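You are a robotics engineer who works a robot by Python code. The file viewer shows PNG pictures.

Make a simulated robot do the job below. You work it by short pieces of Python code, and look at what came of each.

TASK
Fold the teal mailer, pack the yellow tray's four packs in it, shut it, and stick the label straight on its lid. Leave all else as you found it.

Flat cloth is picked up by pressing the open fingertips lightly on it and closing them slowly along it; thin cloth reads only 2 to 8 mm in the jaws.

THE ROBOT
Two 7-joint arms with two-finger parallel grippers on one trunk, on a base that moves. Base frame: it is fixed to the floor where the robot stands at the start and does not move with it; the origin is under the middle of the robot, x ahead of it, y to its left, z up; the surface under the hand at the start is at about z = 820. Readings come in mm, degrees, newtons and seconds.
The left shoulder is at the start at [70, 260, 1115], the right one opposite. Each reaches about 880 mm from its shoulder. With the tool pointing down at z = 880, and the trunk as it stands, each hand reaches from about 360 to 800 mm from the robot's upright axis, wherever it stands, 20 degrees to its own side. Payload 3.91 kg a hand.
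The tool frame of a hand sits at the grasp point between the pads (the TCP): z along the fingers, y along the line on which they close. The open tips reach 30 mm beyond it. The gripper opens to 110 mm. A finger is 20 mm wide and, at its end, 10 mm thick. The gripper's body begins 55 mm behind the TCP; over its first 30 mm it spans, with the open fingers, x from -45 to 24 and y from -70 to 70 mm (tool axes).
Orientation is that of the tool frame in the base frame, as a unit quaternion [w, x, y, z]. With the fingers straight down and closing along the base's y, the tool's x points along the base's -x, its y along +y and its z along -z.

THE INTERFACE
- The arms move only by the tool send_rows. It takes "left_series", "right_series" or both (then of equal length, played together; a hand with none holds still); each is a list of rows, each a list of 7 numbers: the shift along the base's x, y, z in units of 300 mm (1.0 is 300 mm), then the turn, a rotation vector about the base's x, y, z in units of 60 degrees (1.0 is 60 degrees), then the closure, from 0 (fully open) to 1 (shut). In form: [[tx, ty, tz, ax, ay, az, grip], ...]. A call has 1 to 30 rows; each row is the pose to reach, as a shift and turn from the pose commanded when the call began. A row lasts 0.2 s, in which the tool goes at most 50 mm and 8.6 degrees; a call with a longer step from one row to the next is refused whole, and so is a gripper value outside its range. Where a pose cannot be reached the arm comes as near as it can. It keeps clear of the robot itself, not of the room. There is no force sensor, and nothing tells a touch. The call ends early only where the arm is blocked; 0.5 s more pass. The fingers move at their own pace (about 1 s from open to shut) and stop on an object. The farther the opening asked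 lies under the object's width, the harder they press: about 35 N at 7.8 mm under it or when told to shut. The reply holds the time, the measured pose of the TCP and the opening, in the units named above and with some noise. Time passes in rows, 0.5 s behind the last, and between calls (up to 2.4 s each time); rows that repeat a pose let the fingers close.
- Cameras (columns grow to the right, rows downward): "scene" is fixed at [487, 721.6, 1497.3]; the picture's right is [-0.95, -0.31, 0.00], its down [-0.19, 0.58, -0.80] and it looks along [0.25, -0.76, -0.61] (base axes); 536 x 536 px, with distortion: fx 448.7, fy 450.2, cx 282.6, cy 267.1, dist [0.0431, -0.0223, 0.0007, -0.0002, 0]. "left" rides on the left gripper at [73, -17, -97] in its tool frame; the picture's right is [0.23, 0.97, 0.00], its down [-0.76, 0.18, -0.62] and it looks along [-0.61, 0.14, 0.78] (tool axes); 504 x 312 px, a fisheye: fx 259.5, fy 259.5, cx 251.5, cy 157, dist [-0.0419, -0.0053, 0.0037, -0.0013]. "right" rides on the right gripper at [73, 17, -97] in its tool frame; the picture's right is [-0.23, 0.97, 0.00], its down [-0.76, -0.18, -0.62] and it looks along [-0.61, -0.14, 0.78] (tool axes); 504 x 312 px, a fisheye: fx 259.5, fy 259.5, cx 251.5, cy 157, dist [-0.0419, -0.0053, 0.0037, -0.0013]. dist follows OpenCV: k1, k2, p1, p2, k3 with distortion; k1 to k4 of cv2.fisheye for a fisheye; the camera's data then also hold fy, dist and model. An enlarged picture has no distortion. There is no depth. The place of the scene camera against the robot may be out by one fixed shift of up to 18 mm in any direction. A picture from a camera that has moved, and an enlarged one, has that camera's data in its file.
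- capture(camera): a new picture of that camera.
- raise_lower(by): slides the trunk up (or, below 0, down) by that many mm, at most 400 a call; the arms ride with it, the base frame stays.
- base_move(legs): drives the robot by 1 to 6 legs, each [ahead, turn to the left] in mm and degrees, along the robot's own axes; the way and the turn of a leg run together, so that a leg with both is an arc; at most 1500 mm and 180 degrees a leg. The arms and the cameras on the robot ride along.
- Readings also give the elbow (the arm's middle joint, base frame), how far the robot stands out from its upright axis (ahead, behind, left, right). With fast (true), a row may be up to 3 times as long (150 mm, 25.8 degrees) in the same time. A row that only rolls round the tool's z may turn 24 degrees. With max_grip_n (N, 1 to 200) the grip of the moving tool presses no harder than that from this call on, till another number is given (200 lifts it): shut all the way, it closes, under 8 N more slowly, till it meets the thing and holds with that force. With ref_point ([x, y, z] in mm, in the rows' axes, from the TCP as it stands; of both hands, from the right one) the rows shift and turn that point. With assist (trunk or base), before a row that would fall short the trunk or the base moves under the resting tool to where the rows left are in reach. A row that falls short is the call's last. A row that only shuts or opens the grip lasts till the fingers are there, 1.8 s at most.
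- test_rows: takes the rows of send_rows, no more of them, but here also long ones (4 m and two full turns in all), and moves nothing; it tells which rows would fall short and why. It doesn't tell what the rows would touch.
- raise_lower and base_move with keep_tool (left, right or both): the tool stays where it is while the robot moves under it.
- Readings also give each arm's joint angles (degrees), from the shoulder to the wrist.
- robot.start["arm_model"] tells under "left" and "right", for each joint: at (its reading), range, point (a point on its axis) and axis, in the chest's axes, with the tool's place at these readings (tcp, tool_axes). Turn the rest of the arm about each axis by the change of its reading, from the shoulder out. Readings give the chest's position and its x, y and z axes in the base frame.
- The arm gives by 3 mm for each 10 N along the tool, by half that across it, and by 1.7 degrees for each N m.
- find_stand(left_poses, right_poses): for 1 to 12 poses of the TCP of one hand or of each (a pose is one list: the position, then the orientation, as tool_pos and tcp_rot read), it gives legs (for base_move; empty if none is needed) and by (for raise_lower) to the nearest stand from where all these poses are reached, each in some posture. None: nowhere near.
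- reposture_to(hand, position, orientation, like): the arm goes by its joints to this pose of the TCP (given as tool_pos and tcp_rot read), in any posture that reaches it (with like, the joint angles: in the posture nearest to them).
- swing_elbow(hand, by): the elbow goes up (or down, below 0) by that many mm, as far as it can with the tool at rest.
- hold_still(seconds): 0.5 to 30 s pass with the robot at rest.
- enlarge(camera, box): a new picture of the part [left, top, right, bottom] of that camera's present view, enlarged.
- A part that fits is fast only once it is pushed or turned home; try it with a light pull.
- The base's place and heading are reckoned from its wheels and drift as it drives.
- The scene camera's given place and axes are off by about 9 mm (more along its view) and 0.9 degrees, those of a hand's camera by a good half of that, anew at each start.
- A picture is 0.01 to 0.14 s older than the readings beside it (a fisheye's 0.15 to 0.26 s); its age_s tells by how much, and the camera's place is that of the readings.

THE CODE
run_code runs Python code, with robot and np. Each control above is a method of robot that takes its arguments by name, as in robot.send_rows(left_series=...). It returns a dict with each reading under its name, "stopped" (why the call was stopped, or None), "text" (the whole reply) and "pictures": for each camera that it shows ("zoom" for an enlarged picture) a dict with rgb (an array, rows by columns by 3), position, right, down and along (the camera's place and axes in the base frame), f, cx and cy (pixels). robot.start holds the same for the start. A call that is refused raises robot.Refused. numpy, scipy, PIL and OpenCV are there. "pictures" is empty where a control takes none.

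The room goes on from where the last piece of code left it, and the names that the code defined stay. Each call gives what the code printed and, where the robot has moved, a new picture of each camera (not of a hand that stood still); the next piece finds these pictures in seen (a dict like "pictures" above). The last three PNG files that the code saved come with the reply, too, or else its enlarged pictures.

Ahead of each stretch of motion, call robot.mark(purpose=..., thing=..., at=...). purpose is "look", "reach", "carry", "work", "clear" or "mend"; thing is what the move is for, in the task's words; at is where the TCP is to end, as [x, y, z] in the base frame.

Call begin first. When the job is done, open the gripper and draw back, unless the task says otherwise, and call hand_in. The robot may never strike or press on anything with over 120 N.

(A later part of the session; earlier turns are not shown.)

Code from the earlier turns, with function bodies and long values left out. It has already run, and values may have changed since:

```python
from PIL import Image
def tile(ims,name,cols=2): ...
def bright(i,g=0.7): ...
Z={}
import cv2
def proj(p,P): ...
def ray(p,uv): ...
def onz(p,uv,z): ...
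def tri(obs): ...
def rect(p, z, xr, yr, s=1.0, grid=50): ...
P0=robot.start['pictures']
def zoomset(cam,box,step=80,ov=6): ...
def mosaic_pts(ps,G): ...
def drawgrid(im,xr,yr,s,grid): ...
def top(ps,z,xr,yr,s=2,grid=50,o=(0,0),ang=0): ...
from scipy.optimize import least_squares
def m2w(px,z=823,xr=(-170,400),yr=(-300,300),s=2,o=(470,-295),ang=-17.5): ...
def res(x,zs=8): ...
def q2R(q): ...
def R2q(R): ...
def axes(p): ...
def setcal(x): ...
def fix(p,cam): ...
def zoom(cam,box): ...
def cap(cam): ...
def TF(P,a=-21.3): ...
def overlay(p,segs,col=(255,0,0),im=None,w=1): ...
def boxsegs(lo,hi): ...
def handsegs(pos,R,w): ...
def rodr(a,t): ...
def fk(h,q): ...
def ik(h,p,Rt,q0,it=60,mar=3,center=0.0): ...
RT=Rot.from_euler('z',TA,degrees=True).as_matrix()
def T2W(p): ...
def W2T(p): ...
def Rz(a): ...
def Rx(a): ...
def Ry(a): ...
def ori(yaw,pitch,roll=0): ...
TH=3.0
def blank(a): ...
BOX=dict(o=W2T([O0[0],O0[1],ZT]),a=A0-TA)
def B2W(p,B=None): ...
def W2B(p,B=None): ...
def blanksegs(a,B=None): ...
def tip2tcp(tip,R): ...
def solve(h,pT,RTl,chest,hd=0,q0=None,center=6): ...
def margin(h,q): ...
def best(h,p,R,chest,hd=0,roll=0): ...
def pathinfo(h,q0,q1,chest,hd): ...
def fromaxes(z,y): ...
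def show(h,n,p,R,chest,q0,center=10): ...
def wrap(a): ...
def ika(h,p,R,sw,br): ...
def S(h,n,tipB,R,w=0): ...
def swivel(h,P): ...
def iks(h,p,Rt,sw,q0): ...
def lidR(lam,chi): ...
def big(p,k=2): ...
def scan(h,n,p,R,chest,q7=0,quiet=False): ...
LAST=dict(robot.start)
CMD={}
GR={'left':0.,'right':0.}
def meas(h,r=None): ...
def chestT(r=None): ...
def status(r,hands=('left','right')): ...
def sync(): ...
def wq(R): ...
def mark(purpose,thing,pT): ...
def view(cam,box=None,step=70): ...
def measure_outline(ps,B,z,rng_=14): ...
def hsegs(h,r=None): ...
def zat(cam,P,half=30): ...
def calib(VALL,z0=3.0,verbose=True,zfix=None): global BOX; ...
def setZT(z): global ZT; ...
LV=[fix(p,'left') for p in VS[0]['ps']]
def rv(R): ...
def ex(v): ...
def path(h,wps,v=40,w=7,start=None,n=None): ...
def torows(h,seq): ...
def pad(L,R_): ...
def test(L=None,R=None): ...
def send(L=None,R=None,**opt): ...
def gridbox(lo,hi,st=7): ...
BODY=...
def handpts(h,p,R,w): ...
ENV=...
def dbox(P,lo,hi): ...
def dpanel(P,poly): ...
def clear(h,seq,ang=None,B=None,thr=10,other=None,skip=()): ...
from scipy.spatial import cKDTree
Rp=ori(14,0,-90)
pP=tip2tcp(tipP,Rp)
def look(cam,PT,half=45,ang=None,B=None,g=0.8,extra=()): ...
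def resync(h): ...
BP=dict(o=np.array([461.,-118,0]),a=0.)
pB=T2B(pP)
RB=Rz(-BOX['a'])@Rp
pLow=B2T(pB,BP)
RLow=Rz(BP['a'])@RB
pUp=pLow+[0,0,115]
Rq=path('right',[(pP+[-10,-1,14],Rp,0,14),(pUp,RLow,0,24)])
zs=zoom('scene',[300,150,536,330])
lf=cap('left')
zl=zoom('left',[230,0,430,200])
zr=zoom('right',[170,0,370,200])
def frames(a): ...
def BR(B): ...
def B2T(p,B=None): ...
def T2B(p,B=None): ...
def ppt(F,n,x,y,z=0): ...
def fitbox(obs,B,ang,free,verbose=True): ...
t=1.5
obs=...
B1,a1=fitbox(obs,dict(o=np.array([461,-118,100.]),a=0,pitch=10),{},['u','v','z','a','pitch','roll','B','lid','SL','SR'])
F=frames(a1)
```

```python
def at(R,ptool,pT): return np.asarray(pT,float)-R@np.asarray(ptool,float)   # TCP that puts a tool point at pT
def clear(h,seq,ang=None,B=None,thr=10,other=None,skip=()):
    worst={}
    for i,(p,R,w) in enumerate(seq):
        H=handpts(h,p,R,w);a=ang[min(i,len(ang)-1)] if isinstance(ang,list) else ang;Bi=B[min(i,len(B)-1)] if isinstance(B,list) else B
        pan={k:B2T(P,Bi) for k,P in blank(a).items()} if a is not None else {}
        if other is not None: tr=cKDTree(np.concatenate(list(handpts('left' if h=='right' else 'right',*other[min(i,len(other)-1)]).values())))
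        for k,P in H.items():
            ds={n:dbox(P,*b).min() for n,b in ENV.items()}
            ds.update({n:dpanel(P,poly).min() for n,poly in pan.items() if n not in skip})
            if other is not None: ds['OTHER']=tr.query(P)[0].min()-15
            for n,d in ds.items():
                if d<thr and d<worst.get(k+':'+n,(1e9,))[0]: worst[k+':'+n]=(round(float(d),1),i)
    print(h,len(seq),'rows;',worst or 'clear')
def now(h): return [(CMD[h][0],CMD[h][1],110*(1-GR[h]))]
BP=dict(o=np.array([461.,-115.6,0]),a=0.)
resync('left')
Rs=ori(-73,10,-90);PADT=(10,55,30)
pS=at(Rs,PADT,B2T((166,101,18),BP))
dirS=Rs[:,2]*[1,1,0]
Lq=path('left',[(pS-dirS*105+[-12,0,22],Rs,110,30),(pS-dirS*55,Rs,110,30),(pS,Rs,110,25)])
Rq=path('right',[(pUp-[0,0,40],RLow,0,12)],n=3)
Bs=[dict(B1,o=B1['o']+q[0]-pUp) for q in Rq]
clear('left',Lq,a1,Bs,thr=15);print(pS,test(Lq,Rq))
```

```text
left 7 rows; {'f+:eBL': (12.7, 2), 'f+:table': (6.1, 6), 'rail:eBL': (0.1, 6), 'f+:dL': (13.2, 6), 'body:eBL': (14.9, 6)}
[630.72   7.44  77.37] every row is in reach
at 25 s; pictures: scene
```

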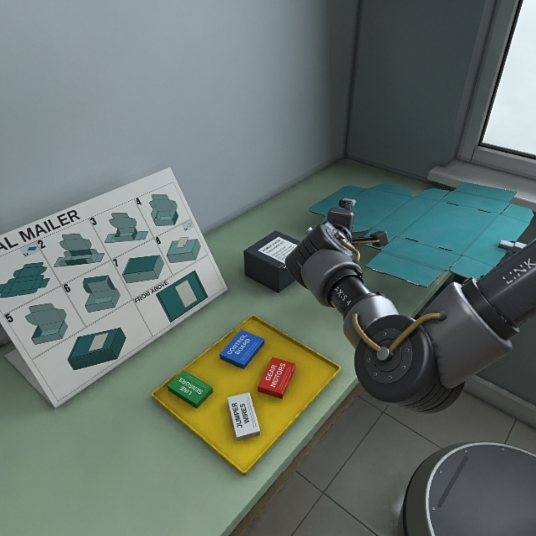

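```python
DC=100;YC=105
def Lback(th):
    yaw=np.interp(th,[10,45,90,120],[-76,-86,-91,-97]);pit=np.interp(th,[10,45,90],[10,10,13]);rol=np.interp(th,[10,45,90,120],[-90,-62,-28,-12]);w=np.interp(th,[10,20,60,120],[110,110,56,56])
    R=ori(yaw,pit,rol);t=np.radians(th)
    c=np.array([75+DC*np.cos(t)+1.5*np.sin(t),YC,1.5+DC*np.sin(t)-1.5*np.cos(t)])
    return at(R,(10,w/2,30),B2T(c,BP)),R,w
def press(R,xy,depth,w=0,z0=TH,B=None):
    """closed fingertips with their lowest edge on the floor panel at xy"""
    C=np.array([[x,y,30] for x in (-10,10) for y in (-w/2-10,w/2+10)])@R.T;lo=C[C[:,2]<C[:,2].min()+1.5].mean(0);lo[2]=C[:,2].min()
    return B2T((xy[0],xy[1],z0-depth),B or BP)-lo
ths=list(range(10,116,7));seq=[Lback(t) for t in ths]
Rh=ori(25,48,0);pH=press(Rh,(22,10),0)
clear('left',seq,[{'B':t} for t in ths],BP,thr=12,other=[(pH,Rh,0)])
clear('right',[(pH,Rh,0)]*len(ths),[{'B':t,'lid':4} for t in ths],BP,thr=15)
pS,Rs,_=Lback(10);dirS=Rs[:,2]*[1,1,0]
Lq=path('left',[(pS-dirS*105+[-15,0,22],Rs,110,30),(pS-dirS*55+[-4,0,0],Rs,110,30),(pS,Rs,110,25)])
clear('left',Lq,a1,Bs,thr=15);print(test(Lq+seq))
```

```text
left 16 rows; {'f+:table': (5.5, 0), 'f+:lid': (-0.0, 15), 'f+:dL': (-1.5, 5), 'body:label': (3.3, 0), 'wrist:label': (8.8, 0), 'rail:dL': (8.7, 12)}
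right 16 rows; {'f+:table': (3.0, 0), 'f+:floor': (0.0, 0), 'f-:table': (3.0, 0), 'f-:floor': (0.0, 0), 'rail:lid': (8.8, 15), 'body:lid': (2.0, 15)}
left 7 rows; {'f+:table': (5.5, 6), 'body:label': (3.3, 6), 'wrist:label': (8.8, 6), 'f+:dL': (12.3, 6), 'rail:eBL': (9.9, 6)}
every row is in reach
at 25 s; pictures: scene
```

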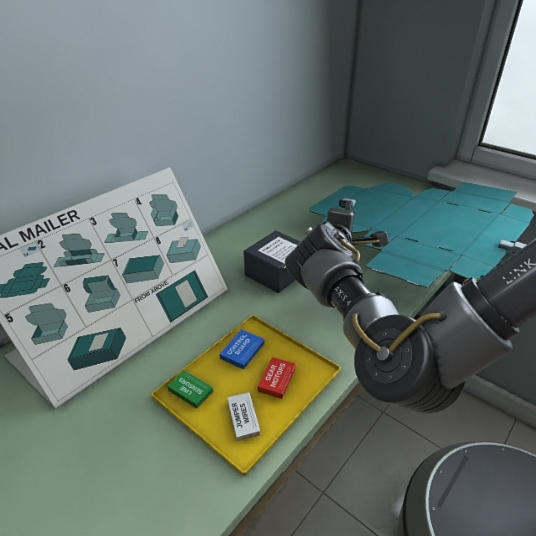

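```python
zd=fix(Z['disp'],'scene')
lv0=mosaic=None
def near(ps,P):
    b=None
    for p in ps:
        uv=proj(p,P);h_,w_=p['rgb'].shape[:2];m=min(uv[0],uv[1],w_-uv[0],h_-uv[1])
        if b is None or m>b[0]:b=(m,p)
    return b[1]
def ray_top(ps,z,xr,yr,s,px): return T2W([xr[1]-px[1]/s,yr[1]-px[0]/s,z])
# label corners in the earlier top view from the left camera (z=0 plane) and in the scene zoom
LAB=[]
for pl_,ps_ in (((494,76),(136,210)),((495,247),(363,323)),((608,246),(483,233)),((606,75),(259,130))):
    Q=ray_top(LV,0,(360,900),(-540,640),1.3,pl_);p=near(LV,Q);X,e=tri([(p,proj(p,Q)),(zd,ps_)]);LAB.append(W2T(X));print(W2T(X).round(1),e)
BP=dict(o=np.array([458.,-128,0]),a=0.)
def Lback(th):
    yaw=np.interp(th,[10,45,90,120],[-71,-85,-91,-97]);pit=np.interp(th,[10,45,90],[10,10,13]);rol=np.interp(th,[10,45,90,120],[-90,-62,-28,-12]);w=np.interp(th,[10,20,60,120],[110,110,56,56])
    R=ori(yaw,pit,rol);t=np.radians(th)
    c=np.array([75+DC*np.cos(t)+1.5*np.sin(t),YC,1.5+DC*np.sin(t)-1.5*np.cos(t)])
    return at(R,(10,w/2,30),B2T(c,BP)),R,w
seq=[Lback(t) for t in ths];pH=press(Rh,(18,10),0)
clear('left',seq,[{'B':t} for t in ths],BP,thr=18,other=[(pH,Rh,0)])
pS,Rs,_=Lback(10);dirS=Rs[:,2]*[1,1,0]
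Lq=path('left',[(pS-dirS*110+[-12,0,25],Rs,110,30),(pS-dirS*55+[-2,0,0],Rs,110,30),(pS,Rs,110,25)])
pLow=pUp-[0,0,115]+[458-461,-128+115.6,0]
Rq=path('right',[(pLow+[0,0,75],RLow,0,12)],n=3)
Bs=[dict(B1,o=B1['o']+q[0]-pUp) for q in Rq]
clear('left',Lq,a1,Bs,thr=18)
```

```text
[770.2 226.7  74.3] [0.1, 0.1]
[656.  226.1  74.3] [0.0, 0.0]
[656.7 150.5  74.4] [0.1, 0.1]
[770.5 151.7  74.7] [0.1, 0.1]
left 16 rows; {'f+:table': (5.5, 0), 'f+:lid': (-0.0, 15), 'f+:eBL': (10.8, 0), 'f+:dL': (-1.5, 0), 'rail:eBL': (10.9, 0), 'rail:dL': (8.7, 12), 'body:dL': (17.6, 12), 'f-:dL': (13.9, 15)}
left 7 rows; {'f+:eBL': (16.3, 2), 'f+:table': (5.5, 6), 'f+:dL': (13.0, 6), 'rail:eBL': (3.5, 6), 'body:eBL': (17.2, 6)}
at 25 s; pictures: none, as the robot has not moved
```

```python
Rq2=Rq+[(pLow+[0,0,z],RLow,0) for z in (73,71,70,68,52,34,18,6,-1.5)]
print(test(Lq,Rq2))
mark('reach','teal mailer',pS)
send(Lq,Rq2)
```

```text
every row is in reach
t 28.0 stopped None chest [ 46.7  33.3 548.8] -0.6
 l tcp [633.9   0.8  77.2] w 110.2 el [353. 322. 249.] q [35, 8, -46, 48, -37, 23, 102] dev [-0.7  1.7  0.4] [ 0.5  0.3 -0.3]
 r tcp [ 306.1 -108.9   -1.9] w 2.3 el [ -82. -190.  230.] q [-36, -5, -4, 83, -14, 42, -106] dev [-0.8 -1.3 -1.9] [ 0.2 -0.1  0.1]
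at 28 s; pictures: scene, right, left
```

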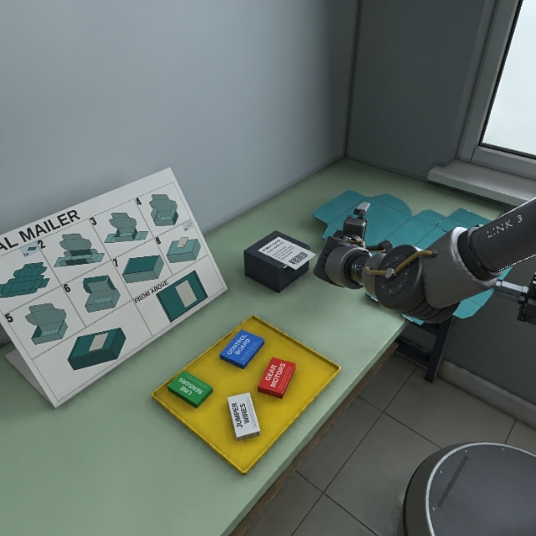

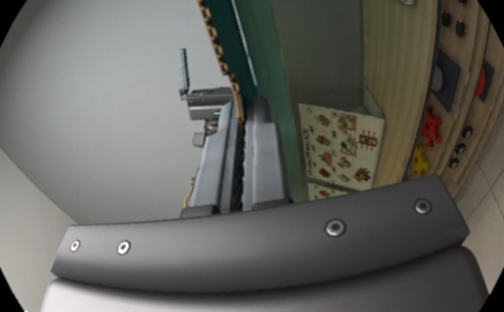

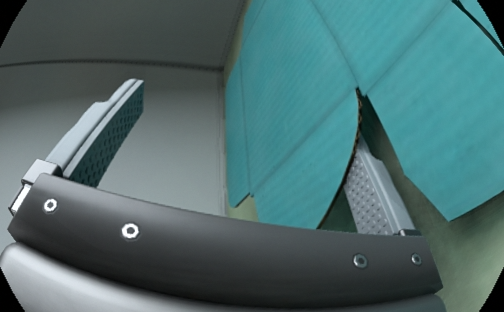

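```python
BP=dict(o=np.array([457.,-129.5,0]),a=0.)
p0,R0_=CMD['right'];pH=press(Rh,(18,10),0)
Rq=[(p0+[0,0,-1],R0_,26)]
Rq+=path('right',[(p0+[-38,-6,2],R0_,26,25),(p0+[-30,-14,60],ori(16,14,-68),20),(pH+[-35,-12,55],ori(23,42,-15),0),(pH+[-3,-1,14],Rh,0,25),(pH+[0,0,-4.5],Rh,0,7)],start=Rq[-1],w=7.5)
Bt=dict(BP,pitch=-6,o=BP['o']+[0,0,3.5])
clear('right',Rq,{},Bt,thr=8,other=now('left'));print(test(R=Rq))
mark('reach','teal mailer',pH)
send(R=Rq)
```

```text
right 22 rows; {'f+:F': (1.2, 1), 'f+:floor': (-1.5, 20), 'f-:floor': (-1.5, 20), 'f+:table': (-1.5, 21), 'f-:table': (-1.5, 21)}
every row is in reach
t 32.7 stopped None chest [ 45.5  33.9 550.2] -0.6
 r tcp [ 461.2 -126.6   32.2] w 0.0 el [  42. -191.  179.] q [-16, -6, 3, 110, -28, -53, -3] dev [-2.3 -1.8  4.7] [ 0.2 -0.6 -0.2]
at 33 s; pictures: scene, right
```

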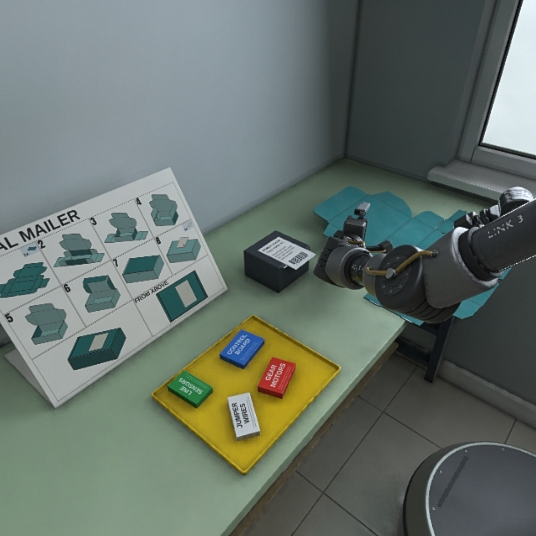

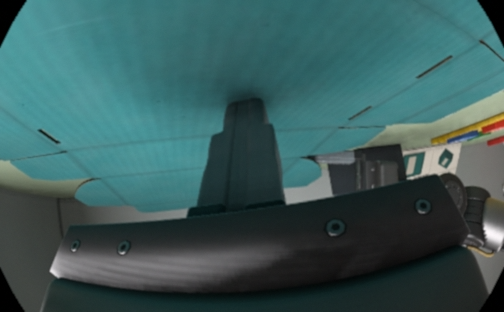

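```python
za=zoom('left',[300,0,504,230]);zb=zoom('right',[380,20,504,144]);zc=zoom('right',[0,90,130,220]);zs=zoom('scene',[305,170,505,340])
tile([overlay(z,blanksegs({'B':11},BP),im=bright(z['rgb'])) for z in (za,zb,zc,zs)],'i1.png')
```

```text
at 33 s; pictures: i1.png
```

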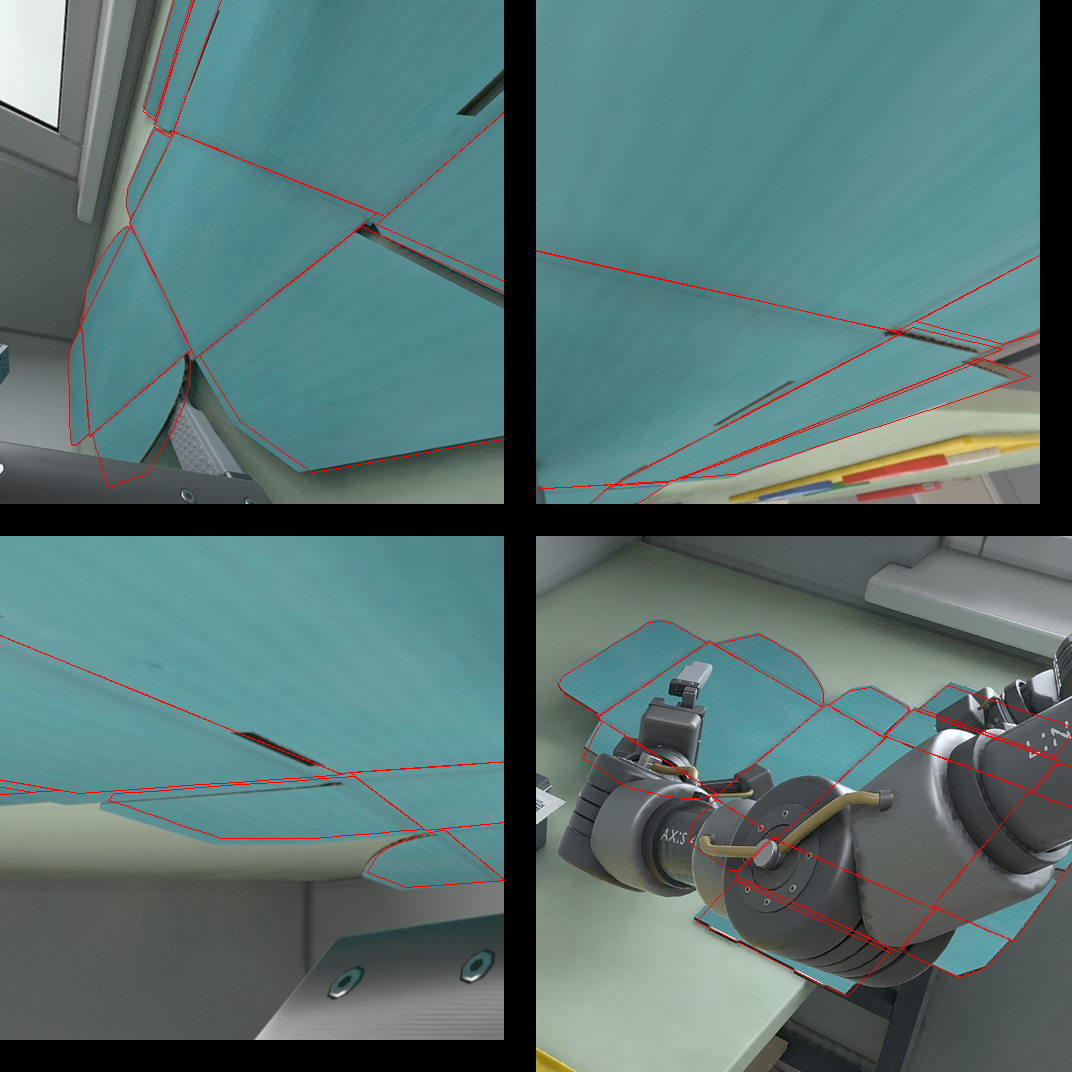

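```python
resync('left')
ths=list(np.linspace(14,103,14));seq=[Lback(t) for t in ths]
print(test(seq))
mark('work','teal mailer',seq[-1][0])
send(seq);status(LAST,['right'])
def three(ang,B,sbox=[330,110,520,320],name='i1.png',cams_=('left','right')):
    z=zoom('scene',sbox);ims=[overlay(z,blanksegs(ang,B),im=bright(z['rgb']))];out={'scene':z}
    for c in cams_:
        p=big(cap(c));ims.append(overlay(p,blanksegs(ang,B),im=bright(p['rgb'],.8)));out[c]=p
    T=np.zeros((624*len(cams_),1008+536,3),np.uint8);T[:536,1008:]=ims[0]
    if len(cams_)>1: T[624:624+536,1008:]=bright(z['rgb'])
    for i,im in enumerate(ims[1:]):T[624*i:624*i+624,:1008]=im
    Image.fromarray(T).save(name);return out
V=three({'B':102,'lid':3},BP)
```

```text
every row is in reach
t 36.0 stopped None chest [ 45.4  34.  550.5] -0.6
 l tcp [491.2  -2.  126.3] w 56.4 el [346. 419. 276.] q [38, 24, -70, 83, -32, 22, 51] dev [ 1.2 -3.8  1.3] [-0.3 -0.  -0.1]
t 36.0 stopped None chest [ 45.4  34.  550.5] -0.6
 r tcp [ 462.  -126.1   31.1] w 0.0 el [  40. -191.  179.] q [-16, -6, 3, 110, -27, -53, -4] dev [-1.6 -1.2  3.6] [ 0.3 -0.5 -0.1]
at 36 s; pictures: scene, left, i1.png
```

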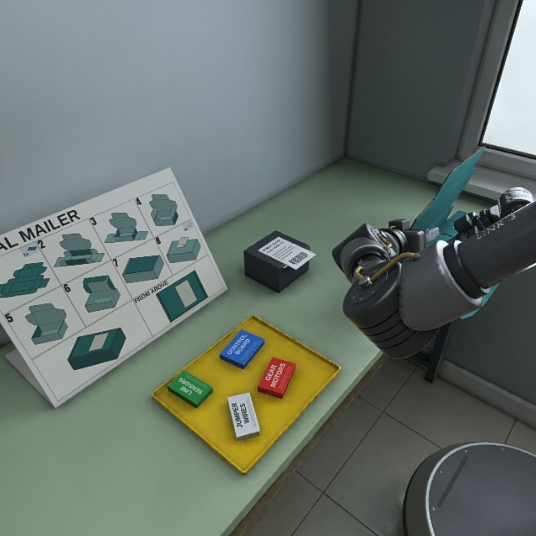

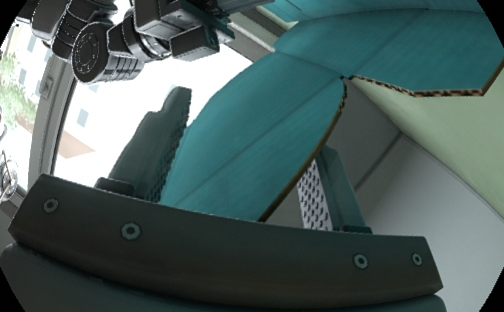

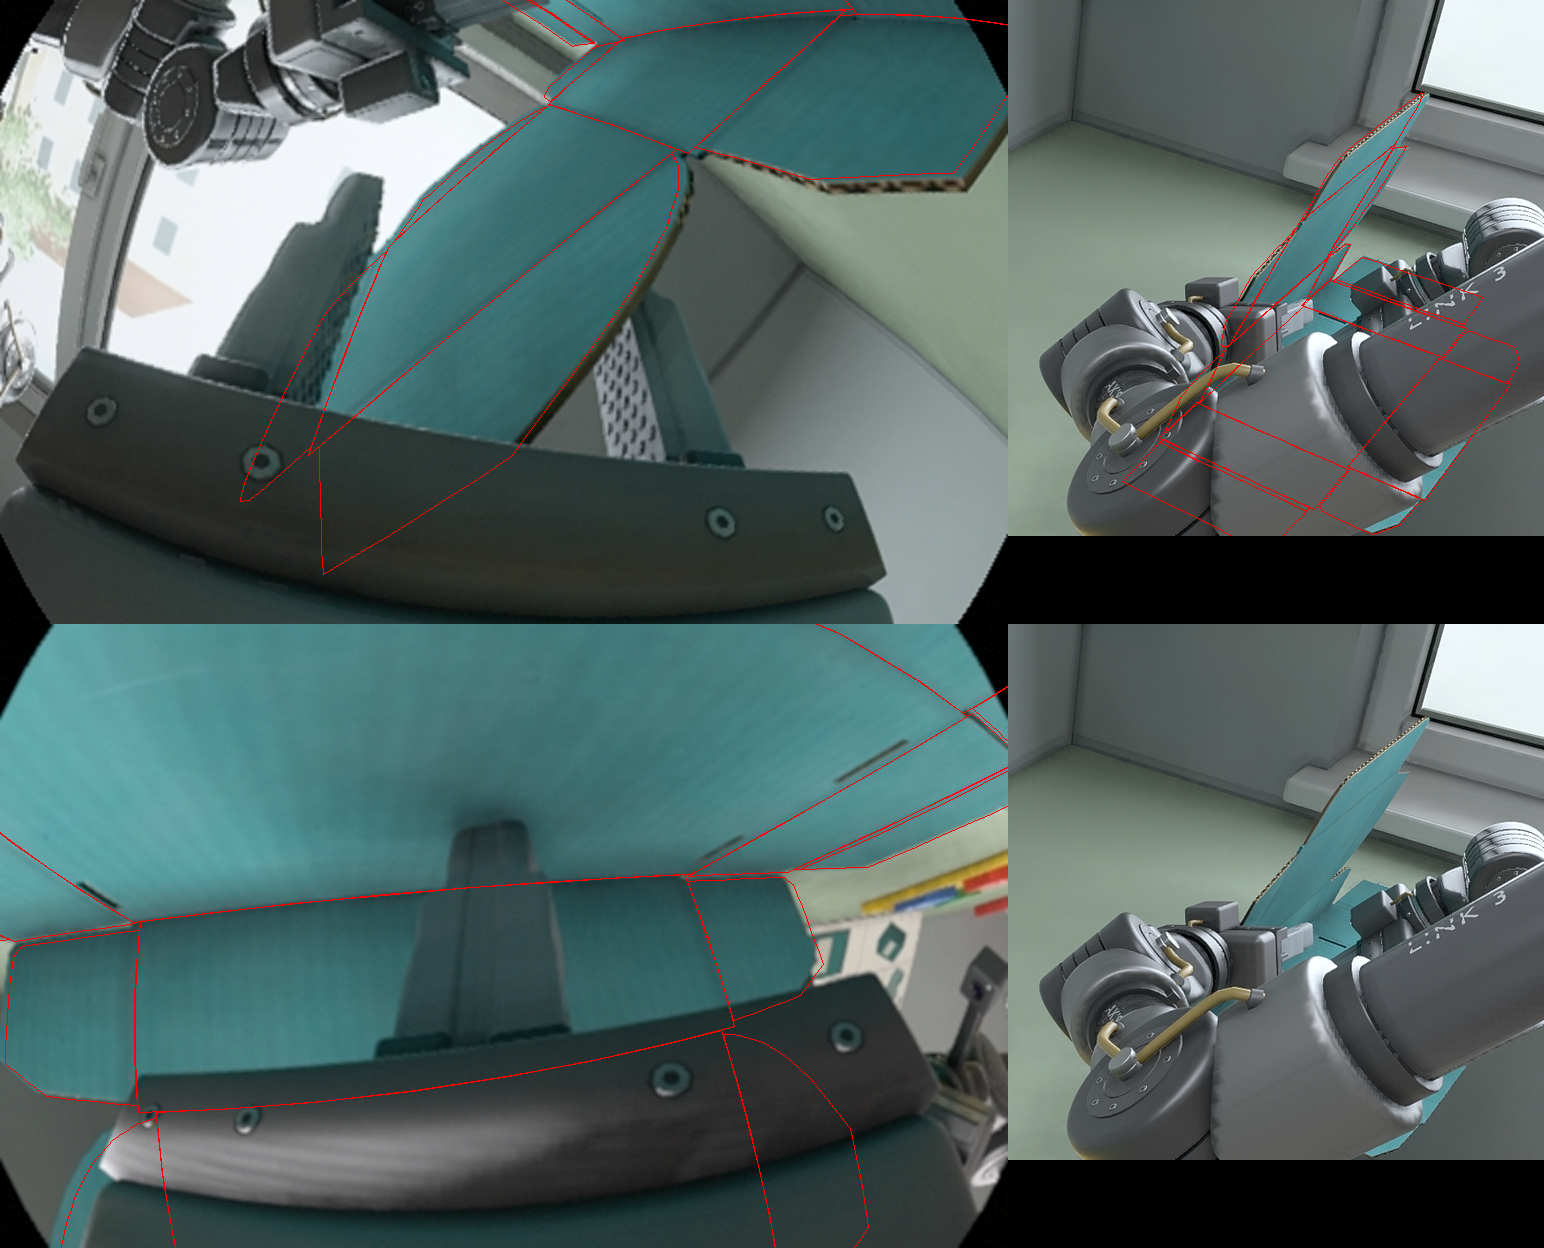

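```python
def Lback2(th,thR=90):
    _,R,w=Lback(thR);t=np.radians(th)
    c=np.array([75+DC*np.cos(t)+1.5*np.sin(t),YC,1.5+DC*np.sin(t)-1.5*np.cos(t)])
    return at(R,(10,w/2,30),B2T(c,BP)),R,w
seq=[Lback2(t,tr) for t,tr in ((96,100),(88,96),(80,92),(74,90))]
clear('left',seq[-1:],{'B':88},BP,thr=15)
mark('work','teal mailer',seq[-1][0])
send(seq)
V=three({'B':85,'lid':0},BP,cams_=('left',))
```

```text
left 1 rows; {'f-:lid': (14.5, 0), 'f-:dL': (12.3, 0), 'rail:dL': (6.8, 0)}
t 37.2 stopped None chest [ 45.5  33.8 550.5] -0.6
 l tcp [545.6  -2.3 125.5] w 56.3 el [366. 396. 284.] q [41, 20, -68, 72, -34, 26, 56] dev [ 4.2 -2.4  0.1] [-0.4 -0.3 -0.2]
at 37 s; pictures: scene, left, i1.png
```

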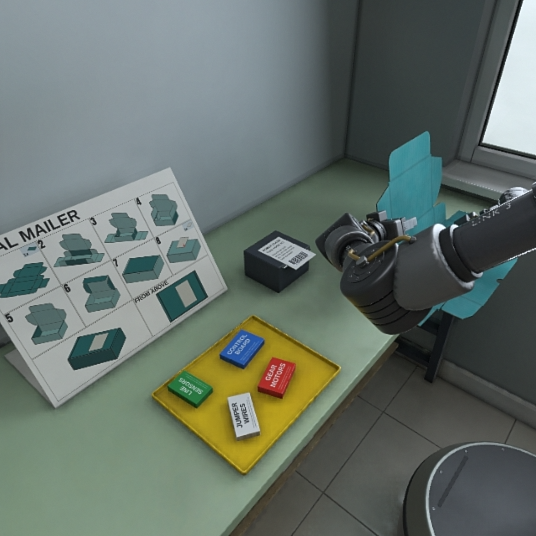

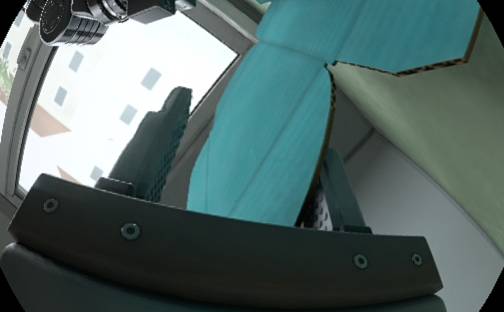

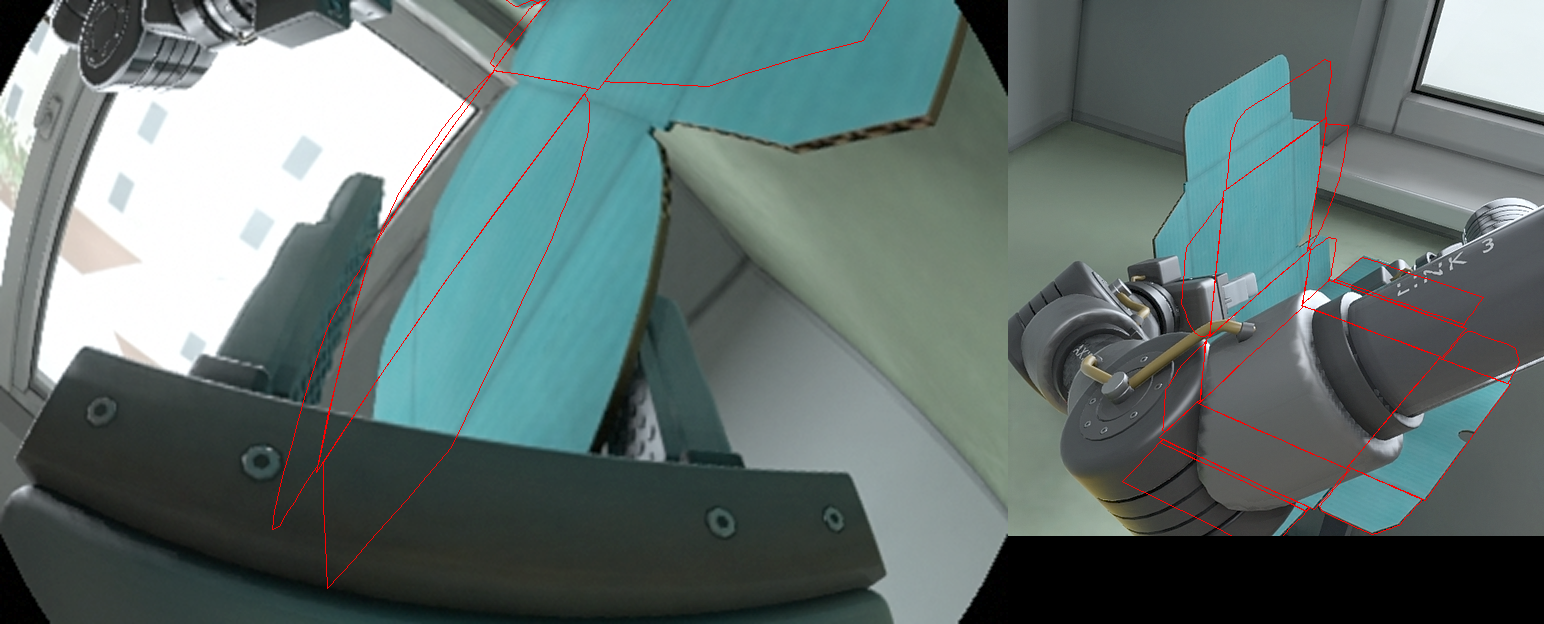

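```python
zs=V['scene'];pl_=V['left']
obs=[(zs,'lid',(292.5,106.5,t),(1186-1008,184)),(zs,'dR',(264,-168.5,t),(1319-1008,122)),(zs,'dL',(264,168.5,t),(1155-1008,236)),(zs,'lid',(292.5,-106.5,t),(1293-1008,117)),
(pl_,'B',(146,114,t),(668,122)),(pl_,'eBL',(140.5,160,t),(797,144)),(pl_,'eBL',(128,186,t),(928,116))]
t=1.5
obs=[(o[0],o[1],(o[2][0],o[2][1],1.5),o[3]) for o in obs]
fitbox(obs,BP,{'B':72},['B','lid','dL','dR','eBL'])
r=robot.capture(camera='left');print(r.keys())
z=zoom('left',[270,130,380,240]);Image.fromarray(overlay(z,hsegs('left'),im=bright(z['rgb'],.6))).save('i1.png')
p,R=meas('left');c=T2B(p+R@[10,28,30],BP);print(c,np.degrees(np.arctan2(c[2]-1.5,c[0]-75)))
print(LAST['text'])
```

```text
{'B': 68.5, 'lid': 9.8, 'dL': 1.3, 'dR': 0.8, 'eBL': -2.6} res [2.5 1.5 5.5 2.5 2.7 2.2 1. ]
dict_keys(['stopped', 'text', 'taken', 'pictures'])
[108.26 102.35  97.57] 70.90276760663555
clock: 37.2
left_tool_pos: [505.4, -205.6, 946.4]
left_tcp_rot: [-0.21, -0.529, -0.574, 0.589]
left_width: 56.3
left_joint angles: [41.2, 20.3, -67.9, 71.9, -34.2, 26.2, 56.3]
left_elbow: [487.6, 230.4, 1105.4]
right_tool_pos: [381.6, -289.3, 852.0]
right_tcp_rot: [0.363, -0.025, 0.931, 0.011]
right_width: 0.0
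right_joint angles: [-15.8, -5.7, 3.0, 109.9, -27.4, -53.1, -3.4]
right_elbow: [-34.1, -192.6, 1000.0]
left joints allow a turn about the tool's z of: [280.0, -150.0]
trunk travel left (down, up): [-880.0, 60.0]
robot x, y, heading: [56.5, 17.2, -22.5]
stands out: [561.0, 284.0, 446.0, 323.0]
chest position: [54.8, 14.4, 1371.4]
chest axes: [[0.9241, -0.3822, 0.0006], [0.3822, 0.9241, 0.0], [-0.0005, 0.0003, 1.0]]
at 37 s; pictures: i1.png
```

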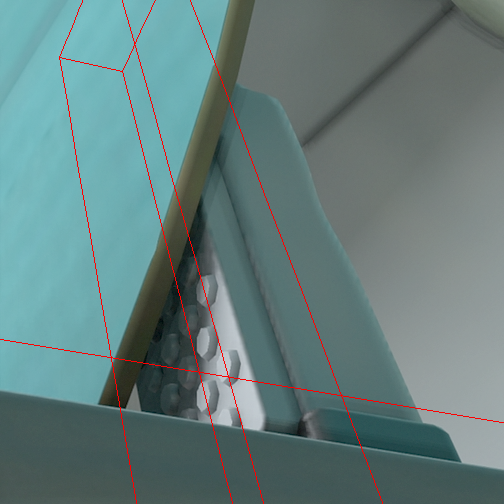

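```python
MOUNT={}
for h in ('left','right'):
    p=P0[h];Rw_=q2R(robot.start[h+'_tcp_rot']).as_matrix();U,_,Vt=np.linalg.svd(Rw_.T@axes(p));MOUNT[h]=(Rw_.T@(p['position']-np.array(robot.start[h+'_tool_pos'])),U@Vt);print(MOUNT[h][0])
def settled(h):
    pos,A=cap(h)['raw'];U,_,Vt=np.linalg.svd(A@MOUNT[h][1].T);Rw_=U@Vt
    return W2T(pos-Rw_@MOUNT[h][0]),RT.T@Rw_
def dev(h):
    p,R=settled(h);return (p-CMD[h][0]).round(1),np.degrees(rv(R@CMD[h][1].T)).round(1)
for h in ('left','right'):print(h,dev(h),dev(h))
z1=zoom('scene',[375,120,455,200]);z2=zoom('scene',[395,170,475,250]);z3=zoom('left',[290,0,490,200]);z4=zoom('right',[0,170,130,300]);z5=zoom('right',[310,150,440,280]);z6=zoom('scene',[410,250,520,360])
tile([overlay(z,blanksegs({'B':71,'lid':4},BP),im=bright(z['rgb'])) for z in (z1,z2,z3,z4,z5,z6)],'i1.png',3)
```

```text
[ 72.03 -16.96 -97.4 ]
[ 73.37  16.85 -97.3 ]
left (array([ 4.5, -0.6, -0.5]), array([-0.4, -0.1, -0.2])) (array([ 4.5, -0.6, -0.5]), array([-0.4, -0.1, -0.2]))
right (array([-2.9, -0.3,  3.8]), array([ 0.2, -0.4,  0. ])) (array([-2.9, -0.3,  3.8]), array([ 0.2, -0.4,  0. ]))
at 37 s; pictures: i1.png
```

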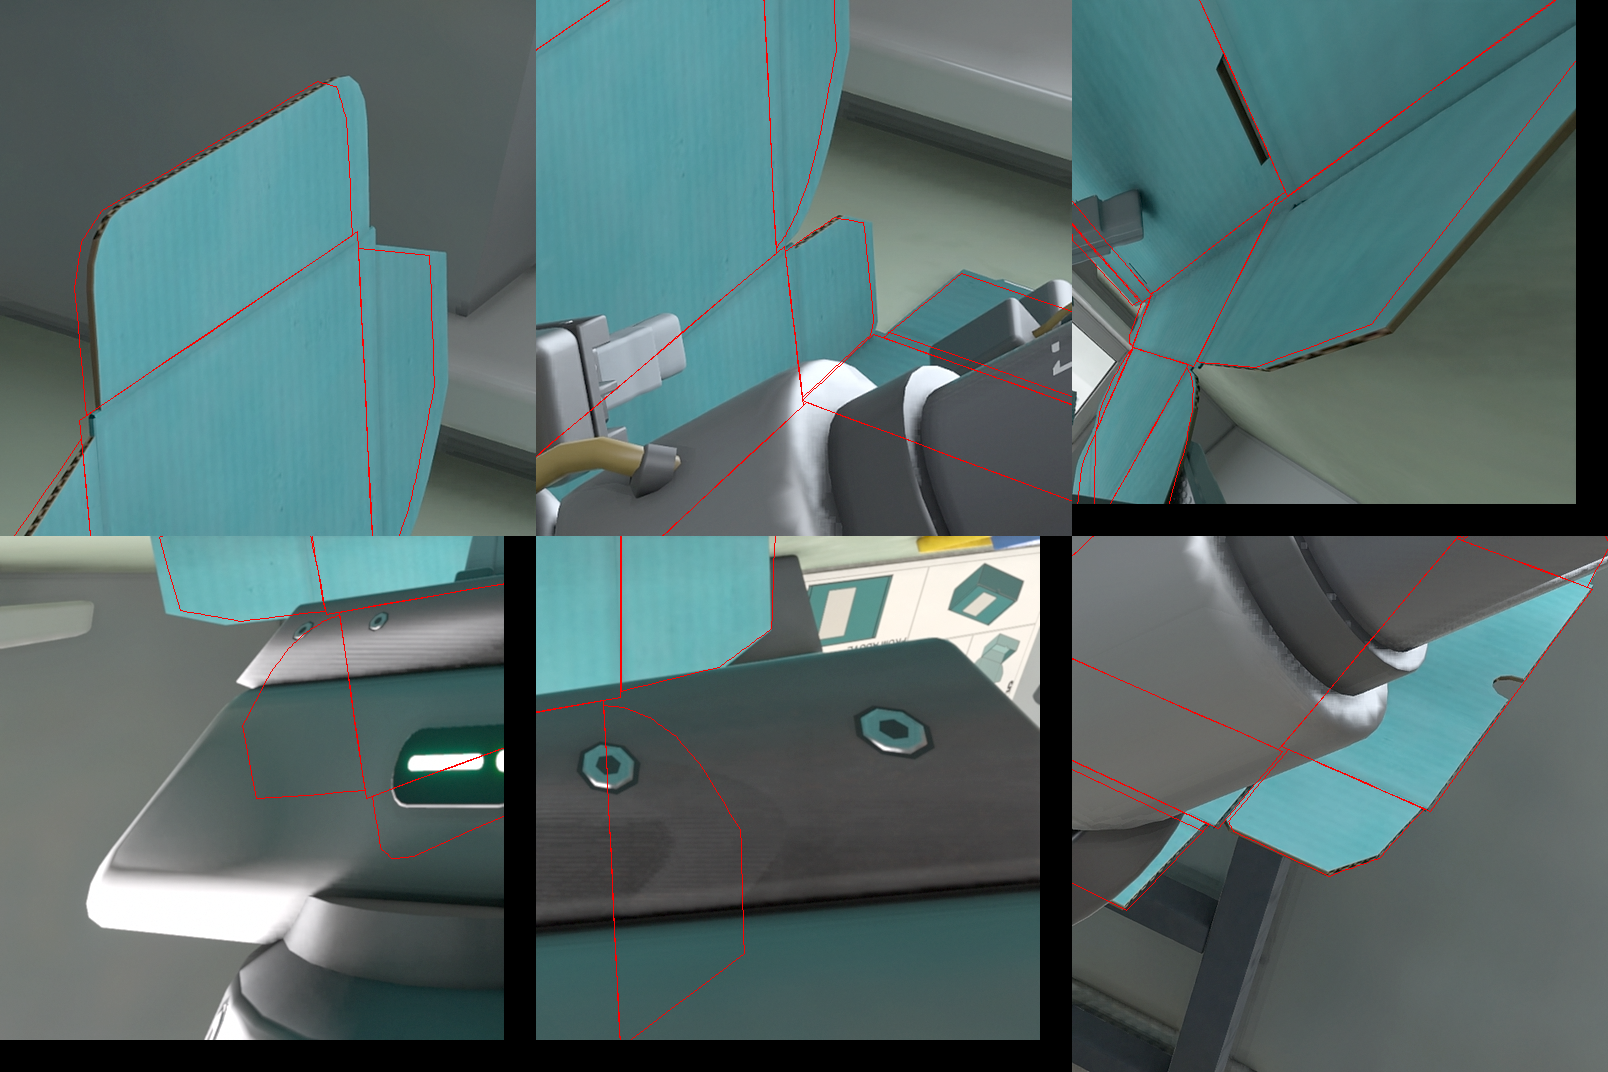

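```python
t=1.5
obs=[(z1,'lid',(292.5,-106.5,t),(374,229)),(z1,'dR',(264,-168.5,t),(446,253)),(z1,'lid',(292.5,106.5,t),(97,414)),
(z2,'eBR',(128,-186,t),(336,224)),(z2,'eBR',(140.5,-160,t),(304,216)),
(z3,'eBL',(128,186,t),(316,328)),(z3,'eBL',(140.5,160,t),(192,367)),(z3,'B',(146,114,t),(130,365)),(z3,'floor',(24.5,113.5,t),(151,55)),(z3,'floor',(55,113.5,t),(196,157)),
(z4,'eBR',(128,-186,t),(165,77)),(z4,'eBR',(140.5,-160,t),(228,89)),(z5,'eBL',(128,186,t),(234,92)),(z5,'eBL',(140.5,160,t),(188,130)),
(z6,'F',(-146,-114,t),(519,52)),(z6,'eFL',(-128,186,t),(258,335)),(z6,'IL',(-69.5,264.3,t),(53,370))]
B2_,a2=fitbox(obs,BP,{'B':72},['u','v','a','B','lid','dR'])
F=frames(a2);p,R=meas('left');c=T2B(p+R@[10,28,30],B2_);print('finger in lid frame',np.linalg.inv(F['lid'])@np.r_[c-[0,0,1.5],1])
```

```text
{'u': 458.1, 'v': -128.9, 'a': -0.4, 'B': 71.3, 'lid': 5.7, 'dR': 0.1} res [1.3 1.1 2.1 1.4 0.8 2.6 2.8 4.7 5.8 5.8 4.  3.9 1.  2.4 0.3 2.9 2.2]
finger in lid frame [176.01 102.53  -2.01   1.  ]
at 37 s; pictures: none, as the robot has not moved
```

```python
seq=[Lback2(t_,tr) for t_,tr in ((67,80),(60,70),(53,62))]
clear('left',seq,[{'B':66}],BP,thr=15)
mark('work','teal mailer',seq[-1][0])
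send(seq)
z1=zoom('scene',[350,120,450,220]);z2=zoom('scene',[385,170,465,250]);z3=zoom('left',[250,0,480,230])
tile([overlay(z,blanksegs({'B':60,'lid':4},B2_),im=bright(z['rgb'])) for z in (z1,z2,z3)],'i1.png',3)
```

```text
left 3 rows; {'f+:lid': (-1.3, 0), 'f+:dL': (-1.5, 0), 'rail:dL': (9.7, 2)}
t 38.4 stopped None chest [ 45.3  33.9 550.6] -0.6
 l tcp [585.5  -2.7 115.1] w 55.7 el [376. 364. 281.] q [41, 15, -62, 59, -38, 30, 71] dev [ 4.  -1.8  1.6] [-0.5 -0.  -0.2]
at 38 s; pictures: scene, left, i1.png
```

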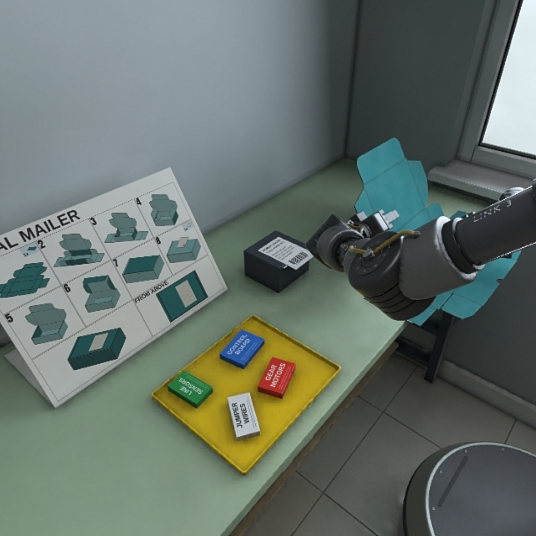

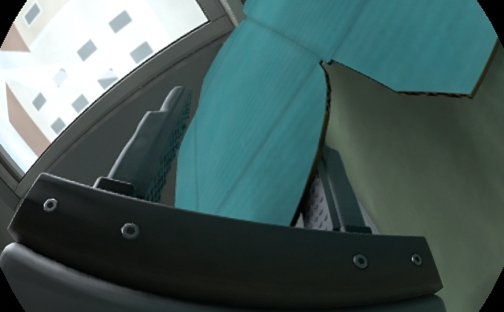

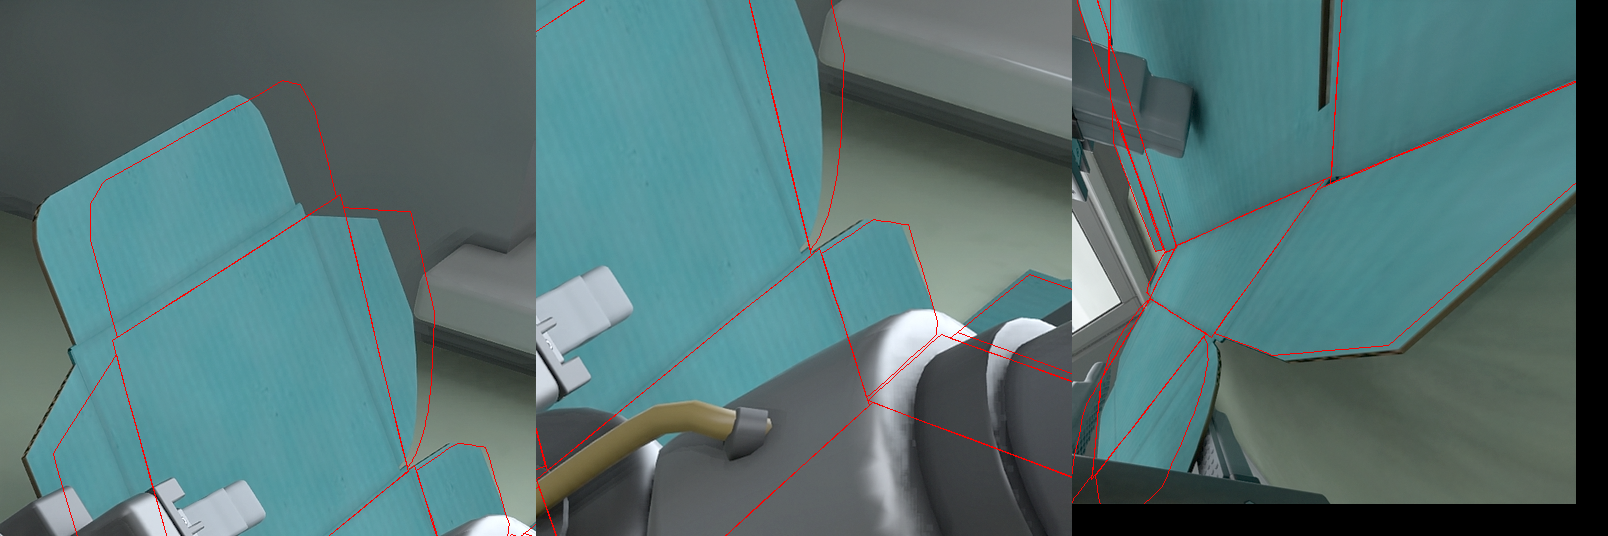

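```python
t=1.5
obs=[(z1,'lid',(292.5,-106.5,t),(302,204)),(z1,'dR',(264,-168.5,t),(377,219)),(z1,'lid',(292.5,106.5,t),(74,349)),(z1,'dL',(264,168.5,t),(29,456)),
(z2,'eBR',(128,-186,t),(367,226)),(z2,'eBR',(140.5,-160,t),(333,219)),
(z3,'eBL',(128,186,t),(327,349)),(z3,'eBL',(140.5,160,t),(216,359)),(z3,'B',(146,114,t),(149,338)),(z3,'floor',(55,113.5,t),(257,102))]
B3_,a3=fitbox(obs,B2_,{'B':58},['B','lid','dR','dL'])
F=frames(a3);p,R=meas('left');c=T2B(p+R@[10,28,30],B2_);print('finger in lid frame',np.linalg.inv(F['lid'])@np.r_[c-[0,0,1.5],1])
```

```text
{'B': 55.5, 'lid': 1.6, 'dR': -1.2, 'dL': 4.6} res [0.8 1.1 0.7 0.6 0.1 1.8 1.  3.  2.7 2. ]
finger in lid frame [177.27 103.36  -7.52   1.  ]
at 38 s; pictures: none, as the robot has not moved
```

```python
import os,glob
fs=sorted(glob.glob('*.png'),key=os.path.getmtime);print(os.getcwd(),fs[-45:])
im=Image.open([f for f in fs if 'zoom' in f][-1]);print(im.info)
```

```text
/workdir/runs/start0 ['i3.png', 'i2.png', 'i1.png']
Traceback (most recent call last):
  File "code45", line 4, in <module>
    im=Image.open([f for f in fs if 'zoom' in f][-1]);print(im.info)
                  ~~~~~~~~~~~~~~~~~~~~~~~~~~~~~~^^^^
IndexError: list index out of range
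at 38 s; pictures: none, as the robot has not moved
```

```python
BP=dict(o=np.array([458.,-129.,0]),a=-0.3)
def Lback(th):
    yaw=np.interp(th,[10,45,90,135,160],[-71,-86,-92,-92,-90]);pit=np.interp(th,[10,45,90,135,160],[10,10,14,24,35]);rol=np.interp(th,[10,45,90,135,160],[-90,-62,-28,12,35]);w=np.interp(th,[10,20,60,95,135],[110,110,56,56,68])
    R=ori(yaw,pit,rol);t=np.radians(th)
    c=np.array([75+DC*np.cos(t)+1.5*np.sin(t),YC,1.5+DC*np.sin(t)-1.5*np.cos(t)])
    return at(R,(10,w/2,30),B2T(c,BP)),R,w
ths=list(np.linspace(62,134,11));seq=[Lback(t) for t in ths]
for o,xy in (((15,35,0),(2,0)),((10,34,0),(0,0)),((15,36,0),(5,0))):
    Rh2=ori(*o);pH2=press(Rh2,xy,0)
    clear('right',[(pH2,Rh2,0)]*len(ths),[{'B':t,'lid':5} for t in ths],BP,thr=15,skip=('floor',))
Rh2=ori(12,35,0);pH2=press(Rh2,(2,-5),0)
clear('left',seq,[{'B':t,'lid':3} for t in ths],BP,thr=18,other=[(pH2,Rh2,0)])
Rq=path('right',[(CMD['right'][0]+[-3,-1,12],Rh,0,15),(pH2+[0,0,7],Rh2,0),(pH2+[0,0,-4.5],Rh2,0,6)])
print(len(Rq),test(now('left')*len(Rq)+seq,Rq))
```

```text
right 11 rows; {'f+:table': (3.0, 0), 'f-:table': (3.0, 0), 'cam:F': (-0.8, 0), 'rail:lid': (14.3, 10), 'body:lid': (-1.0, 10), 'body:tuck': (9.4, 10), 'wrist:tuck': (-1.0, 10)}
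right 11 rows; {'f+:table': (3.0, 0), 'f-:table': (3.0, 0), 'cam:F': (0.1, 0), 'body:lid': (4.7, 10), 'body:tuck': (11.9, 10), 'wrist:tuck': (6.6, 10)}
right 11 rows; {'f+:table': (3.0, 0), 'f-:table': (3.0, 0), 'cam:F': (0.5, 10), 'body:lid': (-1.5, 10), 'rail:lid': (10.8, 10), 'body:tuck': (5.1, 10), 'wrist:tuck': (-0.6, 10)}
left 11 rows; {'f+:lid': (1.5, 0), 'f+:dL': (-1.5, 1), 'rail:dL': (3.6, 7), 'body:dL': (14.1, 7), 'f-:dL': (13.7, 10)}
7 every row is in reach
at 38 s; pictures: scene
```

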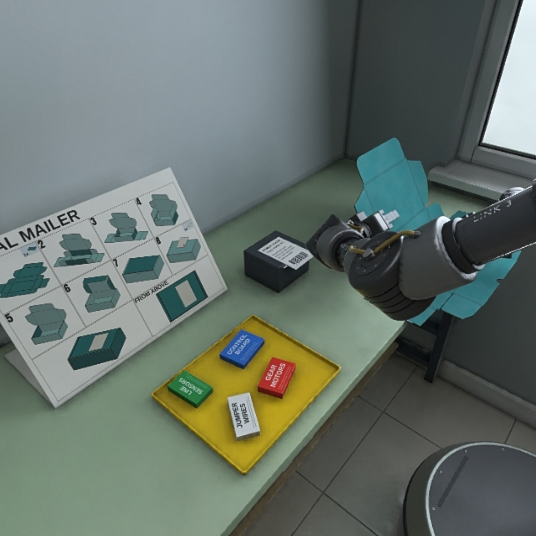

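```python
resync('left');YC=107
BODY['left']['cam']=np.r_[(gridbox((-16,-16,-28),(16,16,2))@MOUNT['left'][1].T)+[73,-17,-97],gridbox((25,-24,-135),(70,-10,-115))]
BODY['right']['cam']=np.r_[(gridbox((-16,-16,-28),(16,16,2))@MOUNT['right'][1].T)+[73,17,-97],gridbox((25,10,-135),(70,24,-115))]
Rh2=ori(12,35.5,0);pH2=press(Rh2,(3,-5),0)
Rq=path('right',[(CMD['right'][0]+[-3,-1,12],Rh,0,15),(pH2+[0,0,7],Rh2,0),(pH2+[0,0,-4],Rh2,0,6)])
clear('right',Rq[-1:],{'B':136},BP,thr=15)
ths=list(np.linspace(58,134,12));seq=[Lback(t) for t in ths]
mark('work','teal mailer',seq[-1][0])
send(now('left')*(len(Rq)-1)+seq,Rq)
V=three({'B':133,'lid':3},BP,sbox=[380,130,536,330],cams_=('left',))
```

```text
right 1 rows; {'f+:table': (-1.0, 0), 'f+:floor': (-1.4, 0), 'f-:table': (-1.0, 0), 'f-:floor': (-1.4, 0), 'body:lid': (3.8, 0), 'cam:F': (-0.6, 0), 'wrist:tuck': (9.1, 0)}
t 43.1 stopped None chest [ 46.8  34.1 549.9] -0.6
 l tcp [430.5   4.9  90.2] w 68.4 el [332. 442. 276.] q [37, 28, -80, 95, -25, 5, 22] dev [-0.4 -0.4  0.6] [-0.1 -0.1  0.1]
 r tcp [ 443.3 -138.8   28.5] w 0.0 el [ -13. -164.  195.] q [-25, -9, 1, 109, -11, -31, -11] dev [ 0.5 -0.9  3.9] [ 0.2 -0.5 -0.3]
at 43 s; pictures: scene, right, left, i1.png
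```

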